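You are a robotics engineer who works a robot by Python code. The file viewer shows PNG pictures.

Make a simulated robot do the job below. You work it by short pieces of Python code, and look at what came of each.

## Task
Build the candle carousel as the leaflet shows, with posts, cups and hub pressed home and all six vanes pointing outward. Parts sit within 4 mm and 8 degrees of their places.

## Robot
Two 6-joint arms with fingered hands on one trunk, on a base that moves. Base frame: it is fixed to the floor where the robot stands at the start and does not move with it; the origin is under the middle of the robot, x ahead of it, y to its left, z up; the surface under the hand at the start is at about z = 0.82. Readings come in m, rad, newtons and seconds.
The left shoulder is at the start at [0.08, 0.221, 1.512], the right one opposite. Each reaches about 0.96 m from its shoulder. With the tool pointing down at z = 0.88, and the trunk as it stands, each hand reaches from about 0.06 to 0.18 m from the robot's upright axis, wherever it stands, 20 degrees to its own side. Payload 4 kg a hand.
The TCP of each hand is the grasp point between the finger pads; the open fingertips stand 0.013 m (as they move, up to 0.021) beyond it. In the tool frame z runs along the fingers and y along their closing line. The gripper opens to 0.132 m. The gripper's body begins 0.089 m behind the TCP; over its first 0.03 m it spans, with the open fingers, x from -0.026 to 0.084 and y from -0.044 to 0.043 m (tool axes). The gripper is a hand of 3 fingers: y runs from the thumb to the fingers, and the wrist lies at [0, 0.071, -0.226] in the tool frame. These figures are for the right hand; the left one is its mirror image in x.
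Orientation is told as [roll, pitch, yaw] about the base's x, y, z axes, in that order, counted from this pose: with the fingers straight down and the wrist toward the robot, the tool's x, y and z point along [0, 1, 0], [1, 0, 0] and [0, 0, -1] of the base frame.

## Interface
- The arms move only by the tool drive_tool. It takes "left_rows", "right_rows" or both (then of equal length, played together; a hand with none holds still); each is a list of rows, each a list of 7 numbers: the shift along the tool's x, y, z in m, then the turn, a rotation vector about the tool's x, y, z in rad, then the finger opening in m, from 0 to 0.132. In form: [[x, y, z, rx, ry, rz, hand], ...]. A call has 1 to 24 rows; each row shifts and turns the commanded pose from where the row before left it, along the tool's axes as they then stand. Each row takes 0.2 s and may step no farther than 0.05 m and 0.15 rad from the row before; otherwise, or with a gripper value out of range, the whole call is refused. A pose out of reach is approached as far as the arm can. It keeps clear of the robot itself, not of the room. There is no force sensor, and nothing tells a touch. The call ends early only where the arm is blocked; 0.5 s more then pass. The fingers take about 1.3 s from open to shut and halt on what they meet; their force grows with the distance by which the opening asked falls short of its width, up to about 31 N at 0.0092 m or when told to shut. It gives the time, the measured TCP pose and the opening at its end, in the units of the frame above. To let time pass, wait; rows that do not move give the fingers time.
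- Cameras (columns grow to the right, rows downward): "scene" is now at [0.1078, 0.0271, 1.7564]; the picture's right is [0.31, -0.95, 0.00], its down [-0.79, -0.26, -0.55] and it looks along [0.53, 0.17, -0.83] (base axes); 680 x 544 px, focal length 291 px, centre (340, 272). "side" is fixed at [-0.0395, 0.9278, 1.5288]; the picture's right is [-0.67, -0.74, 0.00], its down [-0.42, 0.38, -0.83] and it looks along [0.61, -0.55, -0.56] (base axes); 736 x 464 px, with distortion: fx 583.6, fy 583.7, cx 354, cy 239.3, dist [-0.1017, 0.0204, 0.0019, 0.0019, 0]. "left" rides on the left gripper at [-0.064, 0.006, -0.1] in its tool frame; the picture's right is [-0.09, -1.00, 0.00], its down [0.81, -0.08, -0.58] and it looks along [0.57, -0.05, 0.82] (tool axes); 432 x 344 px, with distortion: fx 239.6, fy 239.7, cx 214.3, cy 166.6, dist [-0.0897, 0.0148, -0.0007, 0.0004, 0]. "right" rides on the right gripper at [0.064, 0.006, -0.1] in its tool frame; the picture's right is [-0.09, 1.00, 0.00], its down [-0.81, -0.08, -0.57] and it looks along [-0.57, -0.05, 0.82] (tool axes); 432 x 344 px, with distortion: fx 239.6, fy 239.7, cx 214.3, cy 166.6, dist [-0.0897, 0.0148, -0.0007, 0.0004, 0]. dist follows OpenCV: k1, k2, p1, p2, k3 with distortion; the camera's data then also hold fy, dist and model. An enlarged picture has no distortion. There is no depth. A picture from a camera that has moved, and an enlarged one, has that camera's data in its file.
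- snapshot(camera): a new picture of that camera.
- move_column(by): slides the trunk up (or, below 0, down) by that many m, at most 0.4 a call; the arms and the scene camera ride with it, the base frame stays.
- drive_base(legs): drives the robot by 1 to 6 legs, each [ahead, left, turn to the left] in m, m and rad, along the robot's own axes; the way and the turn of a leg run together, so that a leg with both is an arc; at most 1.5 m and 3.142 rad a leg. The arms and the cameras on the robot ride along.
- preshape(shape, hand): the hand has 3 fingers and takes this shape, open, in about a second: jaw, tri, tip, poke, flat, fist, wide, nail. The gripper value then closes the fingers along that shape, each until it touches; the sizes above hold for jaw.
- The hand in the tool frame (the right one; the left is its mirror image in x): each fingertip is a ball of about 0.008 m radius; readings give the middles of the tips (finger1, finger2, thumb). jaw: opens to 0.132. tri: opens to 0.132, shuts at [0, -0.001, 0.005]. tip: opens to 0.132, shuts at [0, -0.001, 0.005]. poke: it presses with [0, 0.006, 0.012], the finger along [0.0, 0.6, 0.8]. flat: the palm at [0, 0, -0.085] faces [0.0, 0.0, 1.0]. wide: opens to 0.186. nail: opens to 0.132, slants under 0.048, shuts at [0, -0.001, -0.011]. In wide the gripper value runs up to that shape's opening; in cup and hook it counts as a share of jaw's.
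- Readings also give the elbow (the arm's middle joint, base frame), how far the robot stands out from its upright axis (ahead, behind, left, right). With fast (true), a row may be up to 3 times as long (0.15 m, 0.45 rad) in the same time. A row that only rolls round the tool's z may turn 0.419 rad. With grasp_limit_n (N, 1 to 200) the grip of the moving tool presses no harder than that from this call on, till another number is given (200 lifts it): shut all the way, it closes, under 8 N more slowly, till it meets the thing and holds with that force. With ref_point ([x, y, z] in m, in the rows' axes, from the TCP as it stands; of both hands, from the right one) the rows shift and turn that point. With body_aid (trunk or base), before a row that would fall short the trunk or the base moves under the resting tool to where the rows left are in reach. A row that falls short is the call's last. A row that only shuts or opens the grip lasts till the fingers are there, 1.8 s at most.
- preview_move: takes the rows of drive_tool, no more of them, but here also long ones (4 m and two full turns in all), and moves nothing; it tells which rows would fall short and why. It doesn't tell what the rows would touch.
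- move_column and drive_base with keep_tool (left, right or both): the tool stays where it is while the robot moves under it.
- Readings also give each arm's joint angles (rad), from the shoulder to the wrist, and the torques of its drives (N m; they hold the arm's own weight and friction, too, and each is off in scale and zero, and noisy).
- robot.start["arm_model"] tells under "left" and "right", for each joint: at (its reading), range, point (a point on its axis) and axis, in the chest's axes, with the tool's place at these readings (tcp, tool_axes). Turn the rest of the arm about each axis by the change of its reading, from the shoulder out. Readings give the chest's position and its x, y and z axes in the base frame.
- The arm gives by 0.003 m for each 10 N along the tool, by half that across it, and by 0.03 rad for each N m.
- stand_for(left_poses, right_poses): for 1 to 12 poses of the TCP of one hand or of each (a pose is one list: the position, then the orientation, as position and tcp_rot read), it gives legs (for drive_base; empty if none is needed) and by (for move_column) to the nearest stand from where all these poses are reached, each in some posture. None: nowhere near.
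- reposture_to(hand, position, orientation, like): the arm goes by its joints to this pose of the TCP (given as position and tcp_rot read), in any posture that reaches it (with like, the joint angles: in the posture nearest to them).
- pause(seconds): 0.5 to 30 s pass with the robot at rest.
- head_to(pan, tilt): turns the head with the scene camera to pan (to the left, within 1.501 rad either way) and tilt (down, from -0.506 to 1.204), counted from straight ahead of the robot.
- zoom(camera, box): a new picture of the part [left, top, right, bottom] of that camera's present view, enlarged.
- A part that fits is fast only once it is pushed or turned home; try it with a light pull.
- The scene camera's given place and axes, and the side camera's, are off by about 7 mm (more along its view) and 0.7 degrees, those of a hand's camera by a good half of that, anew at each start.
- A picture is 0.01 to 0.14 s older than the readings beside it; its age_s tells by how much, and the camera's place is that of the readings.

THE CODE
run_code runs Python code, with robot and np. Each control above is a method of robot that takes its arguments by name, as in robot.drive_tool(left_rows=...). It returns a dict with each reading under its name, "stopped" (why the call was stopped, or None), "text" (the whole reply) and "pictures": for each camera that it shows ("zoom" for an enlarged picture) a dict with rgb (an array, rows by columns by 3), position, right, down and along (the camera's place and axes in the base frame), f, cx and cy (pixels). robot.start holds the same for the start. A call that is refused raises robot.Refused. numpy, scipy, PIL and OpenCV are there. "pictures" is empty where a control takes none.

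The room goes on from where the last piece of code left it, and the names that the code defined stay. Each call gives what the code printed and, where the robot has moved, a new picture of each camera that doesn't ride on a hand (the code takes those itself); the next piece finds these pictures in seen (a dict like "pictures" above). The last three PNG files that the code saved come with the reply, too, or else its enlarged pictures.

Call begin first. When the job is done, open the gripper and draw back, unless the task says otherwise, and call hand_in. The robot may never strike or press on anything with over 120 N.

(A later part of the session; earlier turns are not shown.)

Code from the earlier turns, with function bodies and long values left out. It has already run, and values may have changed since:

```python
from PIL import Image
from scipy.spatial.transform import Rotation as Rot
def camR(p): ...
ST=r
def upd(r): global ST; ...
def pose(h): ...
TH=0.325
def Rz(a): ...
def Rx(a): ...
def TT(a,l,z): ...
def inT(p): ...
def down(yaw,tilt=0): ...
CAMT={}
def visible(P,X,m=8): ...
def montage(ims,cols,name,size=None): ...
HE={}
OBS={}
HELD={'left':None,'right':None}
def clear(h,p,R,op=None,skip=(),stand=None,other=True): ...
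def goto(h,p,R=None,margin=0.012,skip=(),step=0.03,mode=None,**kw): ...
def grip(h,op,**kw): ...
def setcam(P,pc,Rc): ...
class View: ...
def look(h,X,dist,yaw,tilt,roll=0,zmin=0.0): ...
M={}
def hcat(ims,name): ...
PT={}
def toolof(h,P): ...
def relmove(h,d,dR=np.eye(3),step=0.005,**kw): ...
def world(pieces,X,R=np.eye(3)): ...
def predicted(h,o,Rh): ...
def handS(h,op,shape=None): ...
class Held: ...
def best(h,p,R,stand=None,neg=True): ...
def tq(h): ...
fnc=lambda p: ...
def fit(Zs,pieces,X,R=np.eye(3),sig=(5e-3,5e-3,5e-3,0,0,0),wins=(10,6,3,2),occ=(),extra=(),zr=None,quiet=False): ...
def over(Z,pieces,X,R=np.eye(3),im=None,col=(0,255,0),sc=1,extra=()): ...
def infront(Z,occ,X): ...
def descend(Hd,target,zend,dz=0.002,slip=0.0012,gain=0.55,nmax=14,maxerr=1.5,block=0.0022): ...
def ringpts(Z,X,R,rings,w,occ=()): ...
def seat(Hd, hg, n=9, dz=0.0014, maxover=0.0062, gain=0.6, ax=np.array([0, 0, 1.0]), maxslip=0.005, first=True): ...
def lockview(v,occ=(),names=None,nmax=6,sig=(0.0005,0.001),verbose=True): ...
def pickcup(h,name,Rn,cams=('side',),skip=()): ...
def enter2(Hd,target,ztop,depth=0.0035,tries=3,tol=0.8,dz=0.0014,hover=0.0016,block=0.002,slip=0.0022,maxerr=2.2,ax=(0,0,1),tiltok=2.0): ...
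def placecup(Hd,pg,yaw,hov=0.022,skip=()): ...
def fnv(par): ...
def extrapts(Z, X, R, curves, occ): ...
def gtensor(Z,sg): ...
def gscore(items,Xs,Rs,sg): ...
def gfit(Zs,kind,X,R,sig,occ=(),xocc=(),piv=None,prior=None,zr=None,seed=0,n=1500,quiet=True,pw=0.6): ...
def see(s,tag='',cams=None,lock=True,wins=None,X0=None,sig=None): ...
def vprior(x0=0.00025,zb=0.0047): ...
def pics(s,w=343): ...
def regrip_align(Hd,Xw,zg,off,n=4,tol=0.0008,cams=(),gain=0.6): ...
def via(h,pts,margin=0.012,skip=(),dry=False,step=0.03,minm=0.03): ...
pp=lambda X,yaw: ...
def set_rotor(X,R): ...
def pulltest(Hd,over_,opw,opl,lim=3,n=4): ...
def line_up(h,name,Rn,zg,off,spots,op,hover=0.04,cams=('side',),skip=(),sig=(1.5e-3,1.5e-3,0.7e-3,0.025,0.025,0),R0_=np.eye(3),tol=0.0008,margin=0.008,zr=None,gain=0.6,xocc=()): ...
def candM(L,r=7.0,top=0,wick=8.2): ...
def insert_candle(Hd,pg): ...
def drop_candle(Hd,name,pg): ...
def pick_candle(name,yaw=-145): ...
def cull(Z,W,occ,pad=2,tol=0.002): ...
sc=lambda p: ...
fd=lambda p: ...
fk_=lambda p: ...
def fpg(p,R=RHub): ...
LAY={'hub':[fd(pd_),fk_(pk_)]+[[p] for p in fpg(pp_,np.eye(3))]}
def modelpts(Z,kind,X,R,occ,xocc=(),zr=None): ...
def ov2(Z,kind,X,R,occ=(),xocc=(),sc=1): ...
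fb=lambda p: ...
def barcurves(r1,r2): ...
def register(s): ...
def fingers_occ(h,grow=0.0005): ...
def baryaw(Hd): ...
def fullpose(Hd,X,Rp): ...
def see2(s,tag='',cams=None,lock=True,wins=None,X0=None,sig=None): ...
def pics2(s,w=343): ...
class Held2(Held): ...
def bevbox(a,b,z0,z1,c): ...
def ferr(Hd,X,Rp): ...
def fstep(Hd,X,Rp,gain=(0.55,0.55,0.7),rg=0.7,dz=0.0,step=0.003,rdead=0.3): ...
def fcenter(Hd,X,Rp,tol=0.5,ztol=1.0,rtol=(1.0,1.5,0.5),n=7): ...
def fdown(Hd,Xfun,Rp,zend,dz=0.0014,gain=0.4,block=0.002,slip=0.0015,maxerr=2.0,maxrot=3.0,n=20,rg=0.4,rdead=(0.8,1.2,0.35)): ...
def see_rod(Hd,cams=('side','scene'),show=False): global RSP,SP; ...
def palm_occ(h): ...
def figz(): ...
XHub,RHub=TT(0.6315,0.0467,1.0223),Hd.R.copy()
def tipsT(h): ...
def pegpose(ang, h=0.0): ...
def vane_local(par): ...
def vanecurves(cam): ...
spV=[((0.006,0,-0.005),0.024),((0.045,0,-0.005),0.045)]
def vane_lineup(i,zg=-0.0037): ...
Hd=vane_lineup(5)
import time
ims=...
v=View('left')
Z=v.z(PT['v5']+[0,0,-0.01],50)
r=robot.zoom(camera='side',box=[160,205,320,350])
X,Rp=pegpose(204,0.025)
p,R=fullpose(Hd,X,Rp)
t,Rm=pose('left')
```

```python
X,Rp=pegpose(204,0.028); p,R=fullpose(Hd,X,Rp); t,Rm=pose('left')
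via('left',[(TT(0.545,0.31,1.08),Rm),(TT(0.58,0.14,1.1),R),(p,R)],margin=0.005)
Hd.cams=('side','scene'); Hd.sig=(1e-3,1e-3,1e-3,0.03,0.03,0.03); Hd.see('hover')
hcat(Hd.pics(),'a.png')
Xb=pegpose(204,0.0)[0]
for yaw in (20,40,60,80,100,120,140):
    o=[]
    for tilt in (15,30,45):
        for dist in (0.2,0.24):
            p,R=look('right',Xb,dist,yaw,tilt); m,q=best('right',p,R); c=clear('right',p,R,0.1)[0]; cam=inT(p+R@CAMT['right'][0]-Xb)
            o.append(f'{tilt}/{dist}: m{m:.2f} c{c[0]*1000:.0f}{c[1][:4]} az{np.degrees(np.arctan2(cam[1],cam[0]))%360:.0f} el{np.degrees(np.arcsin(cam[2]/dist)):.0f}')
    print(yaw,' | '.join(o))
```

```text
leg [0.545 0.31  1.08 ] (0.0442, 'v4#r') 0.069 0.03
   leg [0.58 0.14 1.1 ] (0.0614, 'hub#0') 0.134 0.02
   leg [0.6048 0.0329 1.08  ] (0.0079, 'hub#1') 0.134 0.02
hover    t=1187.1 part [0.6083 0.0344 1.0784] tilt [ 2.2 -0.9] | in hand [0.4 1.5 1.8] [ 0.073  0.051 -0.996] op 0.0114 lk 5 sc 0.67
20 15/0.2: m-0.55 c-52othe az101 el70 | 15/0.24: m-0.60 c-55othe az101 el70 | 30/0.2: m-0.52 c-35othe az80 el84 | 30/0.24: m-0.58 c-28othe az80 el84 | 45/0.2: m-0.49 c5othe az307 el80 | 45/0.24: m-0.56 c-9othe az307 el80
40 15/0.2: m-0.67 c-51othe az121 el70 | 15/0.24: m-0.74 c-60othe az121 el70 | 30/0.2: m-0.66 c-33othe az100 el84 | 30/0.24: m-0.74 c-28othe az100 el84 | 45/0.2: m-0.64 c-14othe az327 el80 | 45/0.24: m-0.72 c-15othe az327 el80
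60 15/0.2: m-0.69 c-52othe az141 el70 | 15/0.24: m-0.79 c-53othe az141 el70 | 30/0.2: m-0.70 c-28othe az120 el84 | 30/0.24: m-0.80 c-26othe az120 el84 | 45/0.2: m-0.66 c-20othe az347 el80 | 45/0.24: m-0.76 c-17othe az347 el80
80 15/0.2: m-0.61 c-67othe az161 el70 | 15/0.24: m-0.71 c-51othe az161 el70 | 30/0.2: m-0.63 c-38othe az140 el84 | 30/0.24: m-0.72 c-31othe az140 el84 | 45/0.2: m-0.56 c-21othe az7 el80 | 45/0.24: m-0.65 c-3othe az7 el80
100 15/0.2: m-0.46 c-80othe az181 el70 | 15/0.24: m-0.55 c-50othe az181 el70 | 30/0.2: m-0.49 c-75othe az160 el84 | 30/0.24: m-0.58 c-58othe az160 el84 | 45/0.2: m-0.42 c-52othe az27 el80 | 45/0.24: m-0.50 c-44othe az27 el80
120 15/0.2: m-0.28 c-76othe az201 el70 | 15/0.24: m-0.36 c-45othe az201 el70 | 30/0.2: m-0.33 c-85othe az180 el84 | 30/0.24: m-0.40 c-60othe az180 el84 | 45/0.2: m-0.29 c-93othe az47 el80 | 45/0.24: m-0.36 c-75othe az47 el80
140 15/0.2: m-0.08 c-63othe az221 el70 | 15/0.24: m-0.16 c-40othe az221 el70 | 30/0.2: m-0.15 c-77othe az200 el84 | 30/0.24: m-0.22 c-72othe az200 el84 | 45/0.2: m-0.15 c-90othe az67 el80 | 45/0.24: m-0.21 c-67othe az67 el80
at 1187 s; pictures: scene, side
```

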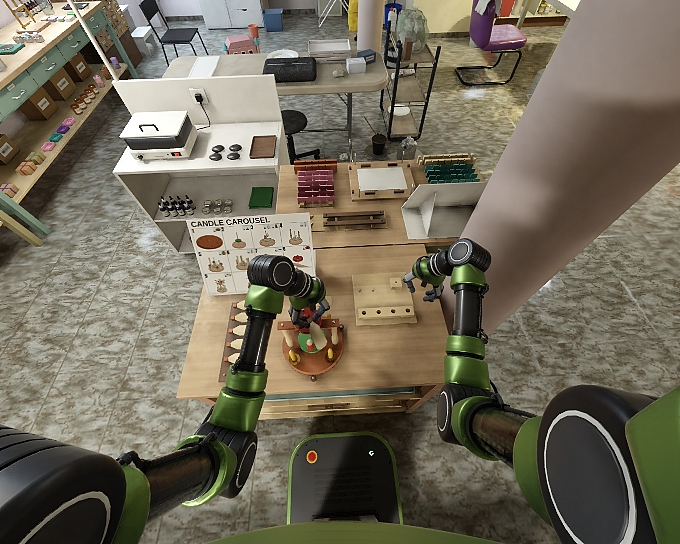

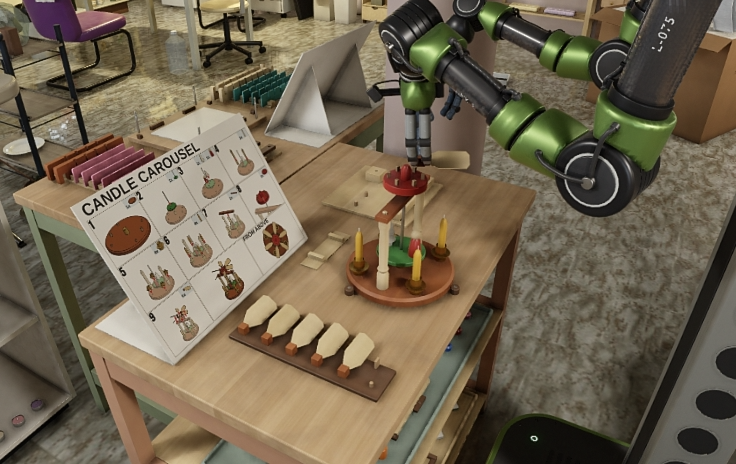

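```python
montage(Hd.pics(),3,'a.png')
for yaw in range(-180,180,20):
    o=[]
    for tilt in (-10,-25,-40,-55):
        for dist in (0.24,):
            p,R=look('right',Xb,dist,yaw,tilt); m,q=best('right',p,R)
            if m<0.05: continue
            c=clear('right',p,R,0.1)[0]; cam=inT(p+R@CAMT['right'][0]-Xb)
            o.append(f'{tilt}/{dist}: m{m:.2f} c{c[0]*1000:.0f}{c[1][:4]} az{np.degrees(np.arctan2(cam[1],cam[0]))%360:.0f} el{np.degrees(np.arcsin(cam[2]/dist)):.0f}')
    print(yaw,' | '.join(o))
```

```text
-180 -10/0.24: m0.32 c32othe az266 el45 | -25/0.24: m0.32 c47othe az267 el30 | -40/0.24: m0.12 c52othe az267 el15
-160 -55/0.24: m0.06 c60xbar az287 el-0
-140 -25/0.24: m0.09 c51othe az307 el30 | -40/0.24: m0.16 c64othe az307 el15 | -55/0.24: m0.26 c59xbar az307 el-0
-120 -10/0.24: m0.34 c5othe az326 el45 | -25/0.24: m0.35 c44othe az327 el30 | -40/0.24: m0.39 c59othe az327 el15 | -55/0.24: m0.42 c56xbar az327 el-0
-100 -10/0.24: m0.29 c-11othe az346 el45 | -25/0.24: m0.27 c27othe az347 el30 | -40/0.24: m0.31 c58hub# az347 el15
-80 -10/0.24: m0.17 c6othe az6 el45 | -25/0.24: m0.17 c23othe az7 el30
-60 -25/0.24: m0.09 c17othe az27 el30
-40 
-20 
0 
20 
40 
60 
80 
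100 
120 -25/0.24: m0.07 c48othe az207 el30 | -40/0.24: m0.27 c50othe az207 el15 | -55/0.24: m0.40 c52othe az207 el-0
140 -10/0.24: m0.12 c44othe az226 el45 | -25/0.24: m0.22 c44othe az227 el30 | -40/0.24: m0.26 c39othe az227 el15 | -55/0.24: m0.42 c43othe az227 el-0
160 -10/0.24: m0.28 c38othe az246 el45 | -25/0.24: m0.22 c38othe az247 el30 | -40/0.24: m0.29 c38othe az247 el15 | -55/0.24: m0.33 c47othe az247 el-0
at 1187 s; pictures: a.png
```

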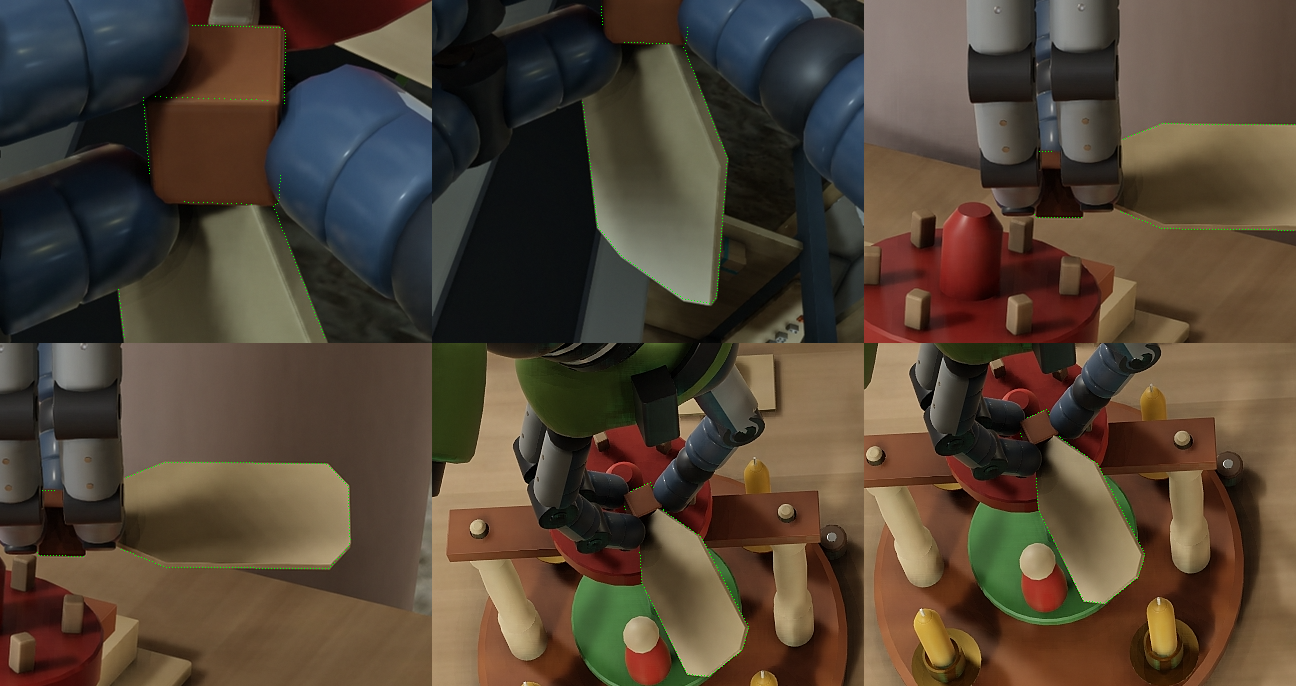

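```python
HYAW=[-36.0]; PLACED={}   # peg index k -> height above seat ; peg angle = HYAW+60k
def Rhub(y=None): return Rz(TH+np.radians(HYAW[0] if y is None else y))
def pegk(k,h=0.0): return pegpose(HYAW[0]+60*k,h)
def placed_occ(): return sum([world(M['vane'],*pegk(k,h)) for k,h in PLACED.items()],[])
def zsize(v,Y,size): return v.z(Y,float(np.clip(size*v.P['f']/np.linalg.norm(Y-v.P['position']),v.P['rgb'].shape[1]/12,150)))
def shiftZ(Z,d): return setcam(Z,Z['position']+d,camR(Z))
CSH={}
def hubalign(cams,occ,ysig=0.02,verbose=True,wy={'left':1.0,'right':1.0,'side':0.6,'scene':0.6}):
    Vs={c:View(c) for c in cams}; Zh={c:zsize(Vs[c],XHub+[0,0,0.02],0.05) for c in cams}; res={}
    for c in cams:
        s=1.0e-3 if c!='scene' else 1.5e-3
        X,R=gfit([Zh[c]],'hub',XHub-CSH.get(c,np.zeros(3))*0.7,Rhub(),(s,s,s*0.7,0,0,ysig),occ=occ,piv=(0,0,0.02),n=700)
        res[c]=(X,HYAW[0]+np.degrees(Rot.from_matrix(R@Rhub().T).as_rotvec()[2]),gfit.score,gfit.n[0])
    w=np.array([wy[c]*min(res[c][3],400) for c in cams]); ys=np.array([res[c][1] for c in cams]); med=np.median(ys); w=w*(np.abs(ys-med)<2.0+10*(len(cams)<3)); HYAW[0]=float(w@ys/w.sum()); out={}
    for c in cams:
        X,R=gfit([Zh[c]],'hub',res[c][0],Rhub(),(0.6e-3,0.6e-3,0.5e-3,0,0,0),occ=occ,piv=(0,0,0.02),n=300); out[c]=XHub-X; CSH[c]=out[c]
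    if verbose: print('   hub yaw %.1f'%HYAW[0],' '.join(f'{c}:{res[c][1]:.1f}/{(inT(out[c])*1000).round(1)}/{res[c][2]:.2f}/{res[c][3]}' for c in cams))
    return Vs,{c:shiftZ(Zh[c],out[c]) for c in cams},out
class HeldV(Held):
    def see(s,tag='',X0=None,sig=None,ysig=0.015,cams=None,**kw):
        h=s.h; X,R=predicted(h,s.o,s.Rh) if X0 is None else X0; fo=fingers_occ(h); po=palm_occ(h); pl=placed_occ(); cams=(h,)+tuple(s.cams if cams is None else cams)
        s.hocc=fo+po+pl+world(M['vane'],X,R); Vs,s.Zh,sh=hubalign(cams,s.hocc,ysig); Zs=[]
        t,Rm=toolof(h,Vs[h].P); t=t+sh[h]
        if X0 is None: X,R=t+Rm@s.o,Rm@s.Rh
        for c in cams:
            for dz,size in (s.spots if c in HE else [((0.035,0,-0.005),0.06)]):
                Y=X+R@np.array(dz)-sh[c]
                if visible(Vs[c].P,Y): Zs.append(shiftZ(zsize(Vs[c],Y,size),sh[c]))
        s.xocc=pl+world(M['hub'],XHub,Rhub())
        X,R=gfit(Zs,'vane',X,R,sig or s.sig,occ=fo,xocc=s.xocc,piv=s.Rh.T@(np.array([0,0,0.0047])-s.o),n=1000)
        s.X,s.R,s.Zs,s.t,s.Rm=X,R,Zs,t,Rm; s.o,s.Rh=Rm.T@(X-t),Rm.T@R; s.register(); s.tr=pose(h)[0]; e,w=s.rel()
        print(f'{tag:7s} t={ST["time_s"]} mouth rad/tan/up',e.round(1),'rot',w.round(1),'| in hand',(s.o*1000).round(1),s.Rh[:,2].round(3),'op',ST[h+'_opening'],'sc %.2f'%gfit.score)
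        return X,R
    def rel(s):
        Xp,Rp=pegk(s.k); m=np.array([0,0,-0.015]); return Rp.T@(s.X+s.R@m-Xp-m)*1000,np.degrees(Rp.T@Rot.from_matrix(s.R@Rp.T).as_rotvec())
    def hpics(s): return [cropc(ov2(Z,'hub',XHub,Rhub(),s.hocc)) for Z in s.Zh.values()]
def cropc(im,w=343):
    H_,W_=im.shape[:2]; return im if W_<500 else im[max(0,H_//2-w//2):H_//2+w//2+1,W_//2-216:W_//2+216]
Hv=HeldV('left','vane',Hd.o,Hd.Rh,spV); Hv.k=4; Hv.cams=('side','scene'); Hv.sig=(1e-3,1e-3,1e-3,0.025,0.025,0.025)
t0=time.time(); Hv.see('hover',ysig=0.03); print(time.time()-t0); Hv.see('hover')
montage(Hv.hpics()+Hv.pics(),4,'a.png')
```

```text
hub yaw -36.4 left:-36.2/[ 0.5  1.2 -0.2]/0.67/664 side:-36.5/[0.8 2.1 0.5]/0.64/490 scene:-37.1/[0.7 0.2 0.5]/0.65/104
hover   t=1187.1 mouth rad/tan/up [-4.6  1.5 27. ] rot [-1.7 -1.5  1.1] | in hand [0.3 1.5 1.6] [ 0.075  0.051 -0.996] op 0.0114 sc 0.67
17.37856960296631
   hub yaw -36.4 left:-36.2/[ 0.5  1.2 -0.2]/0.67/662 side:-36.5/[0.5 2.7 0.9]/0.64/489 scene:-36.9/[0.6 0.2 0.6]/0.65/103
hover   t=1187.1 mouth rad/tan/up [-4.5  1.4 26.8] rot [-1.6 -1.6  1.1] | in hand [0.4 1.5 1.8] [ 0.074  0.052 -0.996] op 0.0114 sc 0.67
at 1187 s; pictures: a.png
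```

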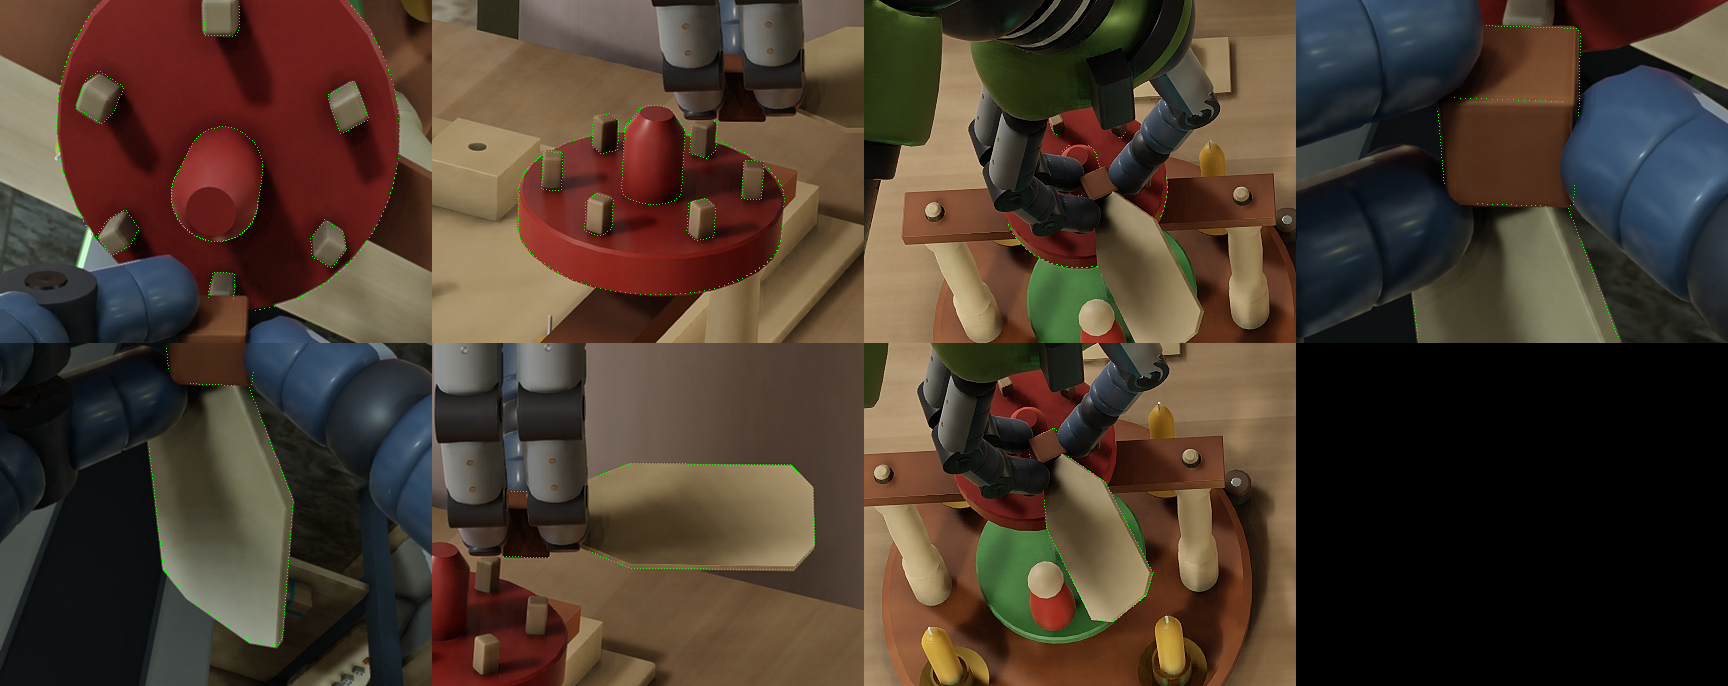

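```python
def vcenter(Hv,h,tol=0.5,ztol=0.8,rtol=(1.2,1.2,1.0),n=6):
    for i in range(n+1):
        e,w=Hv.rel(); ez=e[2]-h*1000
        if np.hypot(*e[:2])<tol and abs(ez)<ztol and (np.abs(w)<np.array(rtol)).all(): print('   centred'); return True
        if i==n: break
        g=0.55 if np.hypot(*e[:2])<2.5 else 0.8; vstep(Hv,(g,g),-ez/1000*(0.85 if abs(ez)>2.5 else 0.6),0.75,np.array(rtol)*0.5); Hv.see('centre')
    print('   not centred'); return False
def vstep(Hv,g,dz,rg,rdead=(0.6,0.6,0.5),aim=(0,0)):
    e,w=Hv.rel(); Rp=pegk(Hv.k)[1]; w=np.where(np.abs(w)<np.array(rdead),0,w); dR=Rot.from_rotvec(Rp@np.radians(-w*rg)).as_matrix(); m=Hv.X+Hv.R@[0,0,-0.015]
    d=Rp@np.array([-(e[0]-aim[0])*g[0]/1000,-(e[1]-aim[1])*g[1]/1000,dz])+dR@(Hv.t-m)-(Hv.t-m); relmove(Hv.h,d,dR,step=0.003)
vcenter(Hv,0.0135)
montage(Hv.hpics()+Hv.pics(),4,'a.png')
```

```text
hub yaw -36.2 left:-35.9/[1.2 1.1 0.7]/0.66/644 side:-36.6/[0.4 3.  1. ]/0.64/437 scene:-36.4/[0.7 0.4 0.5]/0.70/45
centre  t=1188.4 mouth rad/tan/up [ 0.2 -0.8 16.9] rot [-2.4 -0.6 -0.1] | in hand [0.1 1.4 1.1] [ 0.066  0.023 -0.998] op 0.0114 sc 0.67
   hub yaw -36.3 left:-36.2/[1.  1.4 0.4]/0.67/611 side:-36.5/[0.5 2.9 1. ]/0.64/421 scene:-36.1/[0.8 0.7 0.5]/0.69/35
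centre  t=1188.9 mouth rad/tan/up [ 0.8 -0.8 13.9] rot [-0.5  0.1  0. ] | in hand [0.1 1.3 1.2] [ 0.066  0.024 -0.998] op 0.0114 sc 0.66
   hub yaw -36.3 left:-36.1/[ 1.   0.8 -0.1]/0.67/608 side:-36.6/[0.5 2.9 0.9]/0.63/419 scene:-35.8/[1.2 0.9 0.6]/0.68/41
centre  t=1189.2 mouth rad/tan/up [ 0.5 -0.3 13.4] rot [ 0.6 -0.1 -0.1] | in hand [0.3 1.4 1.5] [ 0.064  0.043 -0.997] op 0.0114 sc 0.66
   hub yaw -36.3 left:-36.1/[0.9 0.2 0. ]/0.67/606 side:-36.6/[0.6 2.6 0.7]/0.64/412 scene:-36.2/[0.7 0.8 0.5]/0.69/43
centre  t=1190.0 mouth rad/tan/up [-0.2 -1.2 13.5] rot [-0.9  0.3  0. ] | in hand [0.1 1.3 1.1] [ 0.067  0.023 -0.997] op 0.0114 sc 0.67
   hub yaw -36.4 left:-36.3/[ 0.5  2.4 -0. ]/0.67/608 side:-36.6/[0.5 2.8 0.9]/0.63/422 scene:-36.2/[0.7 0.9 0.4]/0.69/43
centre  t=1190.4 mouth rad/tan/up [ 0.1 -0.3 14.2] rot [-0.5  0.   0.1] | in hand [0.1 1.4 1.1] [ 0.066  0.025 -0.998] op 0.0114 sc 0.65
   centred
at 1190 s; pictures: scene, side, a.png
```

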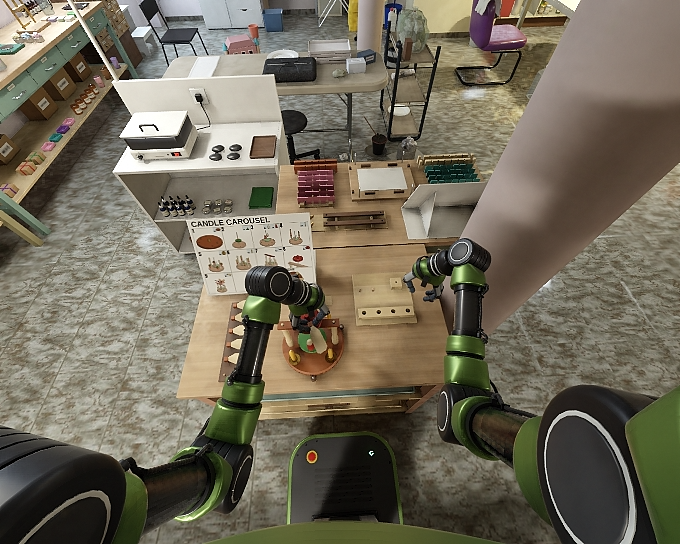

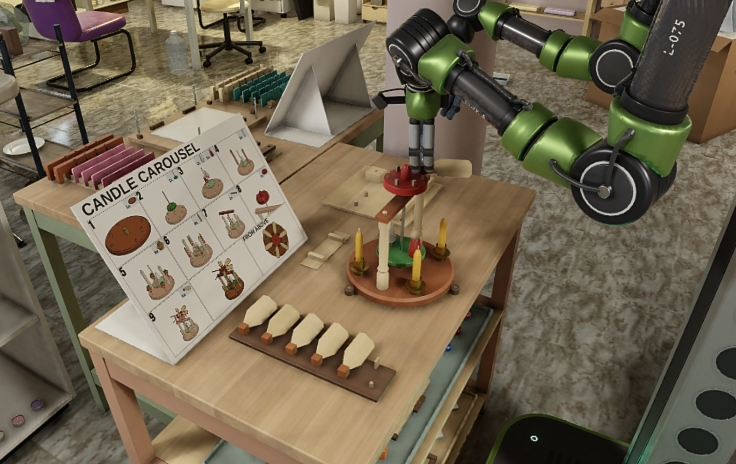

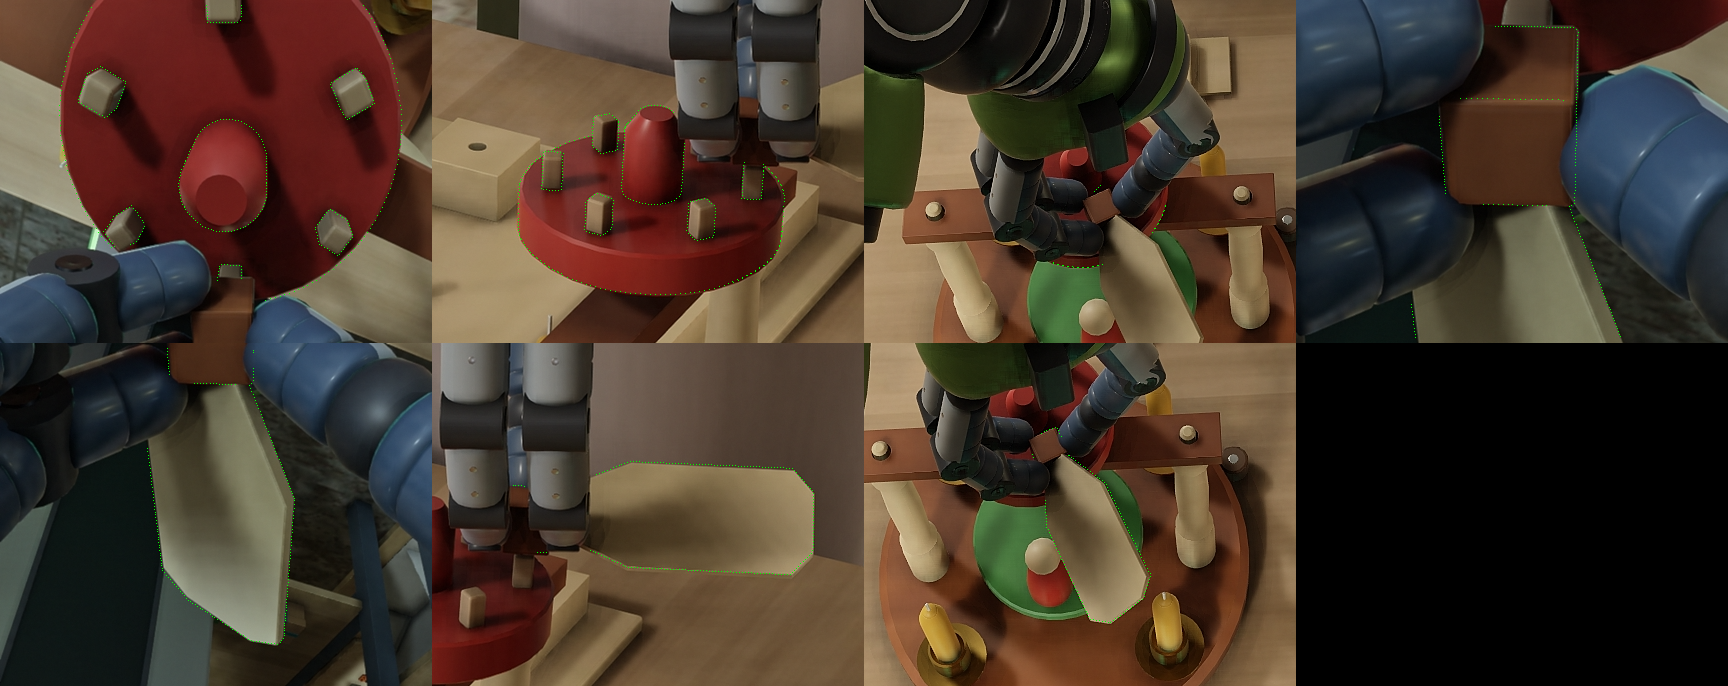

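```python
def vdown(Hv,hend,dz=0.0016,gain=0.4,block=0.0022,slip=0.0015,maxerr=1.8,maxrot=3.5,n=14):
    z0=Hv.X[2]; cmd=0; o0=Hv.o.copy()
    for i in range(n):
        e,w=Hv.rel(); rem=e[2]/1000-hend
        if rem<0.0005: return 'there'
        d=min(dz,rem+0.0002); g=gain if e[2]>9.5 else gain*0.5; vstep(Hv,(g,g),-d,0.4,(1.2,1.0,0.8)); cmd+=d; Hv.see('down'); e,w=Hv.rel(); Hv.over=cmd-(z0-Hv.X[2])
        if Hv.over>block: return 'blocked'
        if o0[2]-Hv.o[2]>slip: return 'slid'
        if np.hypot(*e[:2])>maxerr: return 'off'
        if np.abs(w).max()>maxrot: return 'turned'
    return 'max'
print(vdown(Hv,0.004),Hv.over)
montage(Hv.hpics()+Hv.pics(),4,'a.png')
```

```text
hub yaw -36.2 left:-36.1/[ 2.1  0.4 -0.2]/0.67/599 side:-36.6/[0.5 2.8 0.9]/0.63/408 scene:-35.9/[1.2 1.  0.6]/0.67/37
down    t=1191.0 mouth rad/tan/up [-0.5 -0.7 12. ] rot [-0.5 -0.  -0. ] | in hand [0.  1.4 0.9] [ 0.067  0.022 -0.997] op 0.0114 sc 0.66
   hub yaw -36.0 left:-35.6/[1.2 0.3 0.5]/0.67/592 side:-36.6/[0.6 2.6 0.7]/0.63/399 scene:-36.2/[0.8 1.1 0.5]/0.67/36
down    t=1191.5 mouth rad/tan/up [-0.   0.4 10.2] rot [-0.3  0.  -0.4] | in hand [0.1 1.4 1.1] [ 0.069  0.027 -0.997] op 0.0114 sc 0.67
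   hub yaw -36.2 left:-36.0/[ 0.5  0.6 -0.2]/0.67/585 side:-36.6/[0.4 1.9 0.6]/0.64/394 scene:-36.0/[0.4 0.6 0.3]/0.67/38
down    t=1192.0 mouth rad/tan/up [0.4 0.4 8. ] rot [ 0.8  0.1 -0.3] | in hand [0.5 1.4 1.9] [ 0.071  0.044 -0.997] op 0.0114 sc 0.67
   hub yaw -36.2 left:-36.1/[ 1.3 -0.1  0.8]/0.67/574 side:-36.6/[0.9 1.5 0.4]/0.64/381 scene:-36.0/[-0.4  0.9  0.1]/0.69/14
down    t=1192.5 mouth rad/tan/up [ 0.9 -0.2  6. ] rot [ 0.4 -0.  -0.3] | in hand [0.6 1.5 2. ] [ 0.069  0.037 -0.997] op 0.0114 sc 0.65
   hub yaw -36.0 left:-35.7/[0.9 0.4 1.4]/0.67/562 side:-36.5/[1.1 1.5 0.2]/0.64/360 scene:-36.2/[-0.2  0.9  0.2]/0.69/14
down    t=1193.0 mouth rad/tan/up [ 0.7 -0.1  4.5] rot [ 0.6  0.1 -0.4] | in hand [0.5 1.4 1.9] [ 0.071  0.042 -0.997] op 0.0114 sc 0.66
there -0.00174381218119702
at 1193 s; pictures: scene, side, a.png
```

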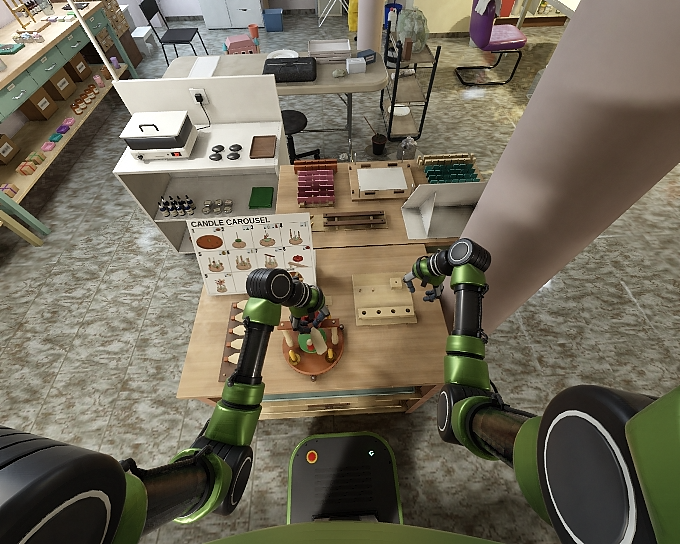

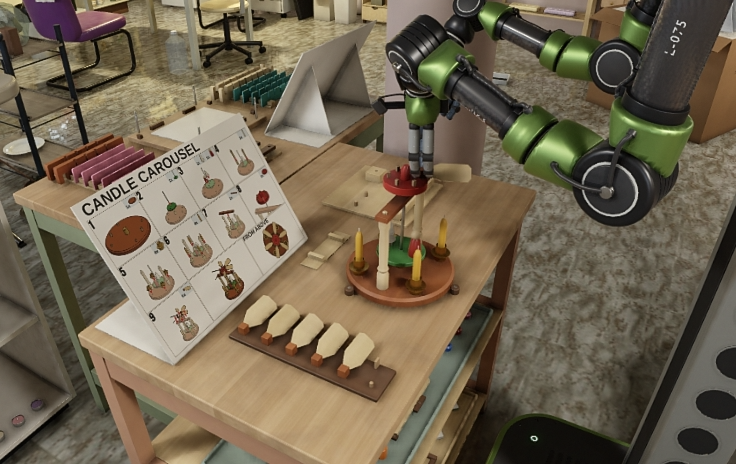

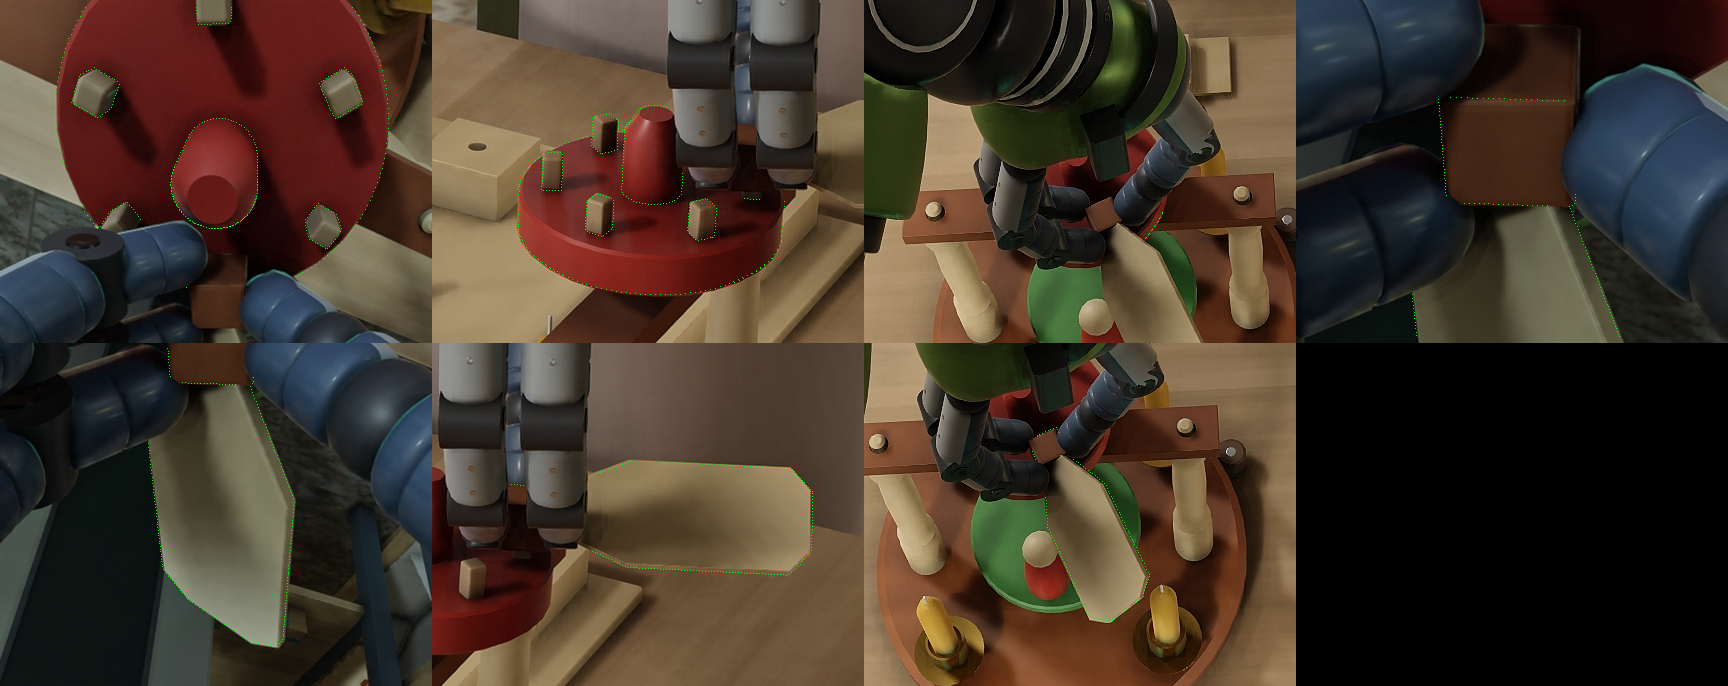

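```python
print(vdown(Hv,0.0022,dz=0.0012),Hv.over)
e,w=Hv.rel()
if e[2]<4.2:
    X0=(Hv.X.copy(),Hv.R.copy()); grip('left',0.018,grasp_limit_n=200); upd(robot.pause(seconds=0.5))
    Hv.see('free',X0=(X0[0]-[0,0,0.0012],X0[1]),sig=(0.8e-3,0.8e-3,1.5e-3,0.04,0.04,0.03)); HELD['left']=None
montage(Hv.hpics()+Hv.pics(),4,'a.png')
```

```text
hub yaw -36.0 left:-35.8/[1.5 0.4 0.8]/0.68/567 side:-36.5/[1.2 1.5 0.1]/0.64/363 scene:-36.0/[-0.2  1.   0.1]/0.69/12
down    t=1193.5 mouth rad/tan/up [0.8 0.1 2.8] rot [ 0.5  0.  -0.5] | in hand [0.6 1.4 2. ] [ 0.07   0.041 -0.997] op 0.0114 sc 0.67
   hub yaw -36.3 left:-36.2/[1.1 0.3 0.8]/0.67/559 side:-36.5/[1.2 1.4 0.1]/0.64/358 scene:-36.0/[-0.1  0.8  0.1]/0.70/14
down    t=1193.8 mouth rad/tan/up [0.5 0.1 2.5] rot [ 0.9  0.1 -0.1] | in hand [0.6 1.5 1.9] [ 0.072  0.047 -0.996] op 0.0114 sc 0.67
there 6.608724611690533e-05
   hub yaw -36.4 left:-36.3/[0.9 1.3 0.1]/0.67/564 side:-36.6/[ 1.4  1.7 -0.1]/0.64/341 scene:-36.3/[0.3 1.2 0.2]/0.69/12
free    t=1195.5 mouth rad/tan/up [-0.1  0.2  2.2] rot [-0.5  5.7  0.3] | in hand [1.7 0.3 2.1] [ 0.166  0.014 -0.986] op 0.0202 sc 0.68
at 1196 s; pictures: scene, side, a.png
```

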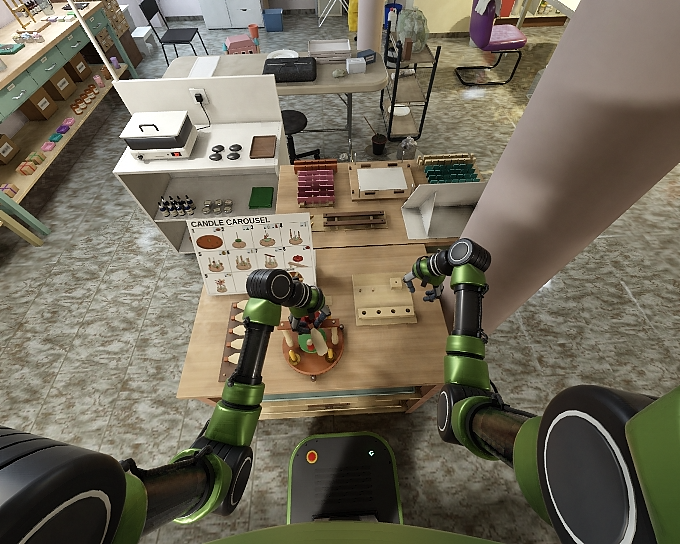

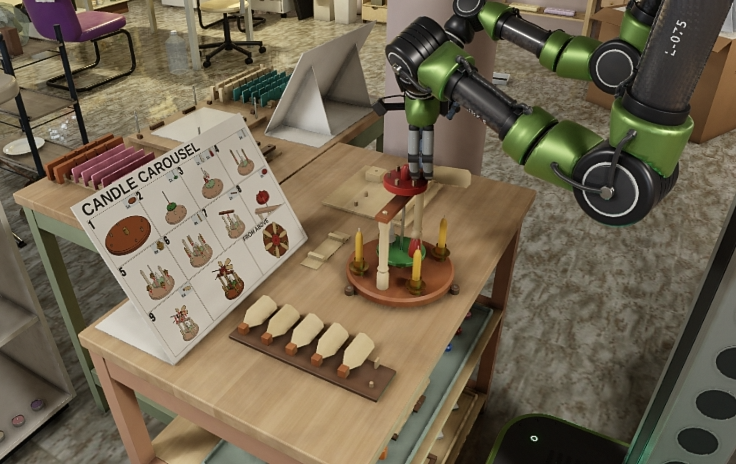

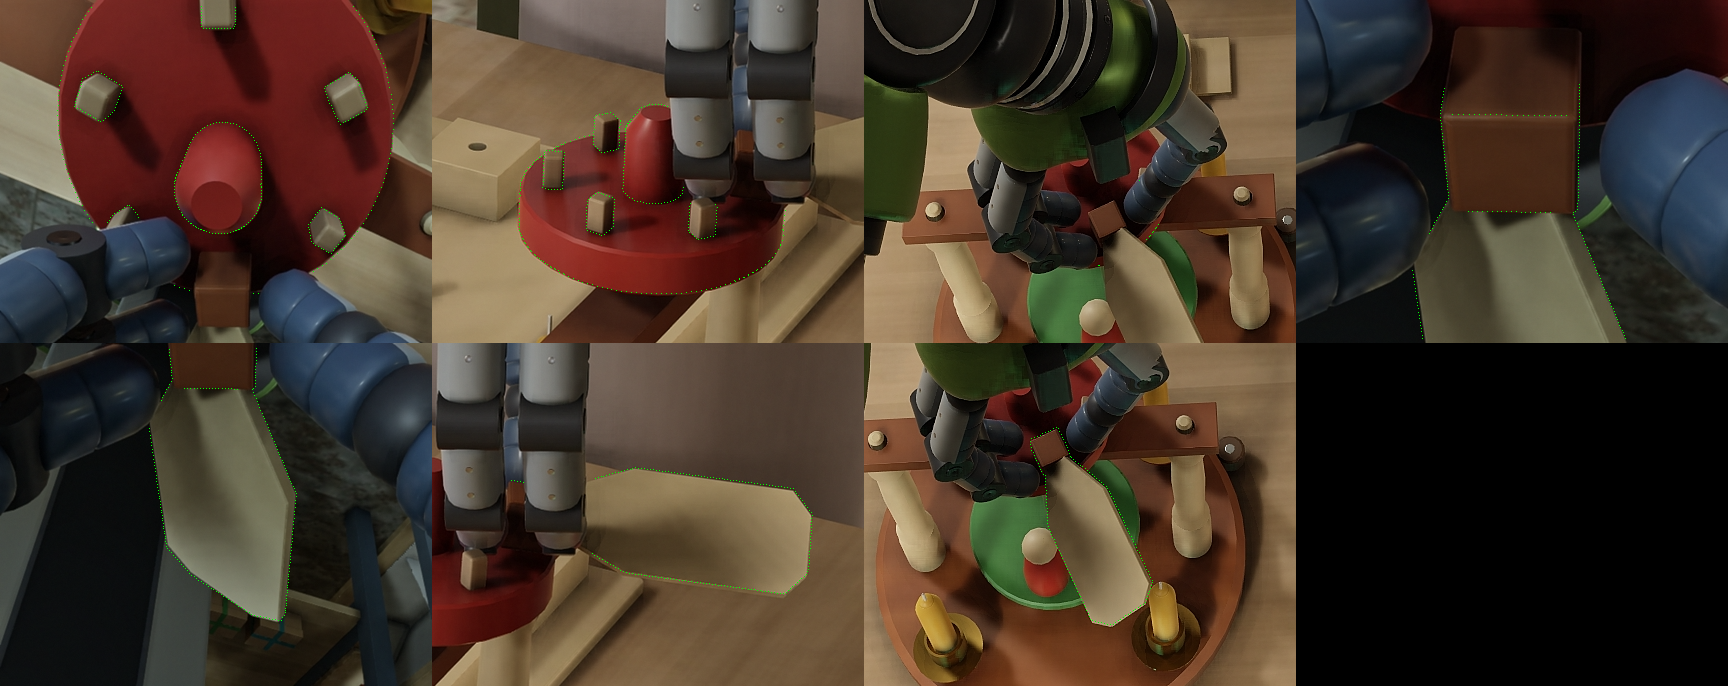

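```python
PLACED[4]=0.002; HELD['left']=None
relmove('left',[0,0,0.022],step=0.005); grip('left',0.04,grasp_limit_n=200)
print([k for k in ST if k.startswith('left')]); t,Rm=pose('left')
for k in ST:
    if k.startswith('left') and ('tip' in k or 'thumb' in k or 'finger' in k): print(k,ST[k], (np.array(ST[k]).reshape(-1,3)-t)@Rm)
from scipy.spatial import ConvexHull, cKDTree
def surf(p,sp=0.0012):
    H=ConvexHull(p); out=[]
    for s_ in H.simplices:
        a,b,c=p[s_]; n=int(max(np.linalg.norm(a-b),np.linalg.norm(a-c),np.linalg.norm(b-c))/sp)+1; i,j=np.mgrid[0:n+1,0:n+1].reshape(2,-1); k=i+j<=n
        out.append(a+np.outer(i[k]/n,b-a)+np.outer(j[k]/n,c-a))
    P=np.vstack(out); _,ix=np.unique(np.round(P/sp*1.5).astype(int),axis=0,return_index=True); return P[ix]
SV=np.vstack([surf(p) for p in M['vane']]); SH=np.vstack([surf(p) for l in LAY['hub'] for p in l]); TV=cKDTree(SV); THb=cKDTree(SH); print(len(SV),len(SH))
def vclear(h,p,R,op,yaw=None,skipk=(),placed=None,S=None):
    yaw=HYAW[0] if yaw is None else yaw; S=handS(h,op) if S is None else S; W=S[:,:3]@R.T+p; out=[]
    d=THb.query((W-XHub)@Rhub(yaw))[0]-S[:,3]; out.append((round(d.min()*1000,1),'hub'))
    for k,hh in (PLACED if placed is None else placed).items():
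        if k in skipk: continue
        X,Rp=pegpose(yaw+60*k,hh); d=TV.query((W-X)@Rp)[0]-S[:,3]; out.append((round(d.min()*1000,1),k))
    return sorted(out,key=lambda x:x[0])
def thumbpose(ang,yaw,roll,tilt,dz,op=0.04,rad=0.029):
    R=down(yaw,tilt)@Rx(np.radians(roll)); c=XHub+Rz(TH+np.radians(ang))@[rad,0,0.0292+0.008+dz]; return c-R@THT,R
THT=np.array([0,-0.0285,0.004])
for roll in (-15,-10,0,10):
  for yaw in (105,115,125):
    o=[]
    for da in (0,30,60):
        p,R=thumbpose(204+da,yaw,roll,5,0); o.append((round(float(best('left',p,R)[0]),2),vclear('left',p,R,0.04,HYAW[0]+da,skipk=(4,),placed={k:0 for k in (4,5,0,1,2)})[0]))
    print(roll,yaw,o,'finger z above thumb',round((R@[0,0.057,0.001])[2]*1000,1))
```

```text
['left_position', 'left_tcp_rot', 'left_opening', 'left_shape', 'left_fingertips', 'left_joint angles', 'left_joint torques', 'left_elbow', "left joints allow a turn about the tool's z of"]
left_fingertips [[-0.0127, 0.0276, 0.0048], [0.0117, 0.0279, 0.0053], [-0.0004, -0.0287, 0.0038]] [[0.5028 0.1542 1.115 ]
 [0.4832 0.1397 1.1127]
 [0.5268 0.1018 1.116 ]]
9948 53891
-15 105 [(0.21, (np.float64(4.3), 'hub')), (0.22, (np.float64(4.3), 'hub')), (0.23, (np.float64(4.3), 'hub'))] finger z above thumb 13.7
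-15 115 [(0.27, (np.float64(4.3), 'hub')), (0.28, (np.float64(4.3), 'hub')), (0.29, (np.float64(4.3), 'hub'))] finger z above thumb 13.7
-15 125 [(0.32, (np.float64(4.3), 'hub')), (0.33, (np.float64(4.3), 'hub')), (0.34, (np.float64(4.3), 'hub'))] finger z above thumb 13.7
-10 105 [(0.25, (np.float64(4.3), 'hub')), (0.27, (np.float64(4.3), 'hub')), (0.28, (np.float64(4.3), 'hub'))] finger z above thumb 8.9
-10 115 [(0.33, (np.float64(4.3), 'hub')), (0.34, (np.float64(4.3), 'hub')), (0.35, (np.float64(4.3), 'hub'))] finger z above thumb 8.9
-10 125 [(0.39, (np.float64(4.3), 'hub')), (0.4, (np.float64(4.3), 'hub')), (0.4, (np.float64(4.3), 'hub'))] finger z above thumb 8.9
0 105 [(0.34, (np.float64(4.3), 'hub')), (0.36, (np.float64(-3.0), 2)), (0.36, (np.float64(-1.8), 1))] finger z above thumb -1.0
0 115 [(0.44, (np.float64(4.3), 'hub')), (0.46, (np.float64(-0.6), 2)), (0.46, (np.float64(-1.6), 2))] finger z above thumb -1.0
0 125 [(0.48, (np.float64(4.3), 'hub')), (0.48, (np.float64(4.3), 'hub')), (0.48, (np.float64(-2.5), 2))] finger z above thumb -1.0
10 105 [(0.41, (np.float64(4.3), 'hub')), (0.43, (np.float64(-8.1), 2)), (0.44, (np.float64(-7.8), 2))] finger z above thumb -10.8
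10 115 [(0.47, (np.float64(4.3), 'hub')), (0.48, (np.float64(-5.0), 2)), (0.5, (np.float64(-7.7), 2))] finger z above thumb -10.8
10 125 [(0.46, (np.float64(4.3), 'hub')), (0.49, (np.float64(4.3), 'hub')), (0.48, (np.float64(-6.5), 2))] finger z above thumb -10.8
at 1198 s; pictures: scene, side
```

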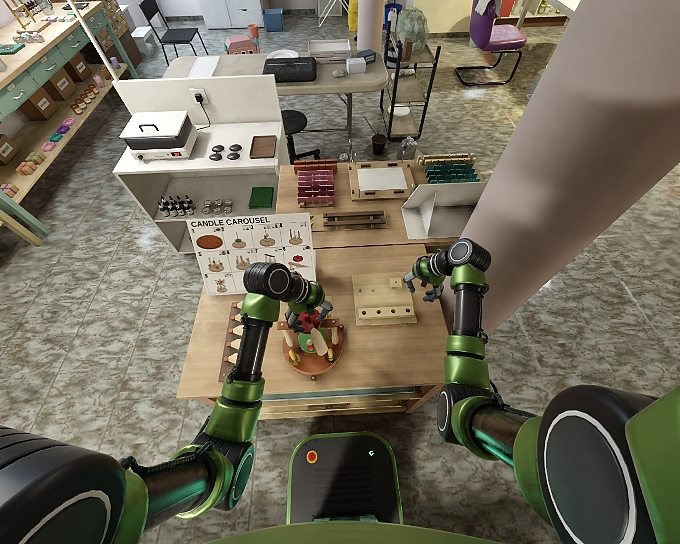

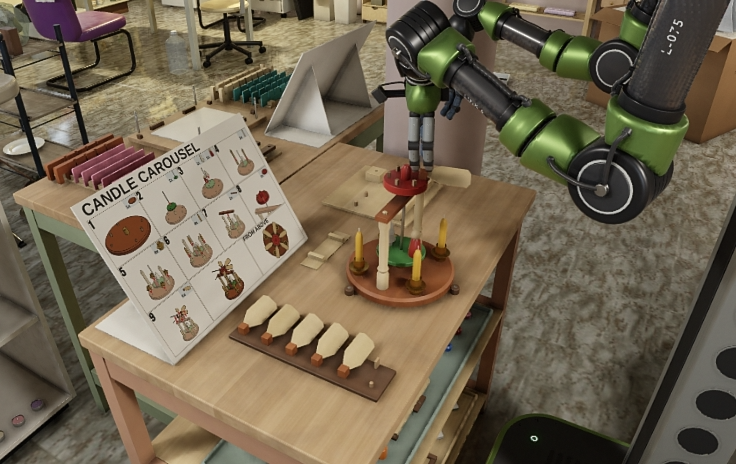

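```python
def tsee(Hv,tag='',ysig=0.02,X0=None):
    h=Hv.h
    if X0 is None: Xp,Rp=pegk(Hv.k); X0=(Xp+Rp@Hv.px,Rp@Hv.pR)
    Hv.see(tag,X0=X0,sig=(0.7e-3,0.7e-3,1.0e-3,0.03,0.04,0.03),ysig=ysig); HELD[h]=None
    Xp,Rp=pegk(Hv.k); Hv.px=Rp.T@(Hv.X-Xp); Hv.pR=Rp.T@Hv.R; tip=np.array(ST[h+'_fingertips'][2]); Hv.th=Rp.T@(Hv.t+Hv.Rm@tip-Xp)*1000-[0,0,8]
    print('      thumb bottom rel seat top',Hv.th.round(1),'tip',(tip*1000).round(1)); return Hv.th
def tmove(Hv,z,g=0.6,aim=(-1.0,0)):
    Rp=pegk(Hv.k)[1]; relmove(Hv.h,Rp@np.array([(aim[0]-Hv.th[0])*g,(aim[1]-Hv.th[1])*g,z-Hv.th[2]])/1000,step=0.002)
Xp,Rp=pegk(4); Hv.px=Rp.T@(Hv.X-Xp); Hv.pR=Rp.T@Hv.R
ang=HYAW[0]+240; p,R=thumbpose(ang,115,-10,5,0.016); goto('left',p,R,skip=('hub',),step=0.012,mode='l'); print(vclear('left',*pose('left'),0.04))
tsee(Hv,'above'); tmove(Hv,5,0.8); tsee(Hv,'above')
montage(Hv.hpics()+Hv.pics(),4,'a.png')
```

```text
[(np.float64(14.6), 4), (np.float64(18.5), 'hub')]
   hub yaw -36.2 left:-35.9/[0.9 0.9 0.2]/0.68/721 side:-36.6/[ 1.4  1.7 -0.1]/0.64/380 scene:-36.1/[0.4 1.  0.4]/0.66/189
above   t=1198.7 mouth rad/tan/up [-0.4 -0.1  2.9] rot [-0.8  7.4  0.5] | in hand [  2.3 -32.2  27. ] [ 0.218  0.151 -0.964] op 0.0414 sc 0.66
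      thumb bottom rel seat top [-3.3  0.3 17.8] tip [ -0.4 -28.7   3.8]
   hub yaw -36.2 left:-35.9/[1.2 1.4 0.3]/0.68/685 side:-36.5/[ 1.4  1.8 -0.1]/0.64/364 scene:-36.4/[0.3 0.8 0.5]/0.67/134
above   t=1200.6 mouth rad/tan/up [-0.2 -0.4  1.6] rot [-1.4  5.4  0.6] | in hand [ -0.4 -30.3  14.2] [ 0.183  0.141 -0.973] op 0.0414 sc 0.69
      thumb bottom rel seat top [0.3 0.1 4. ] tip [ -0.4 -28.7   3.8]
at 1201 s; pictures: scene, side, a.png
```

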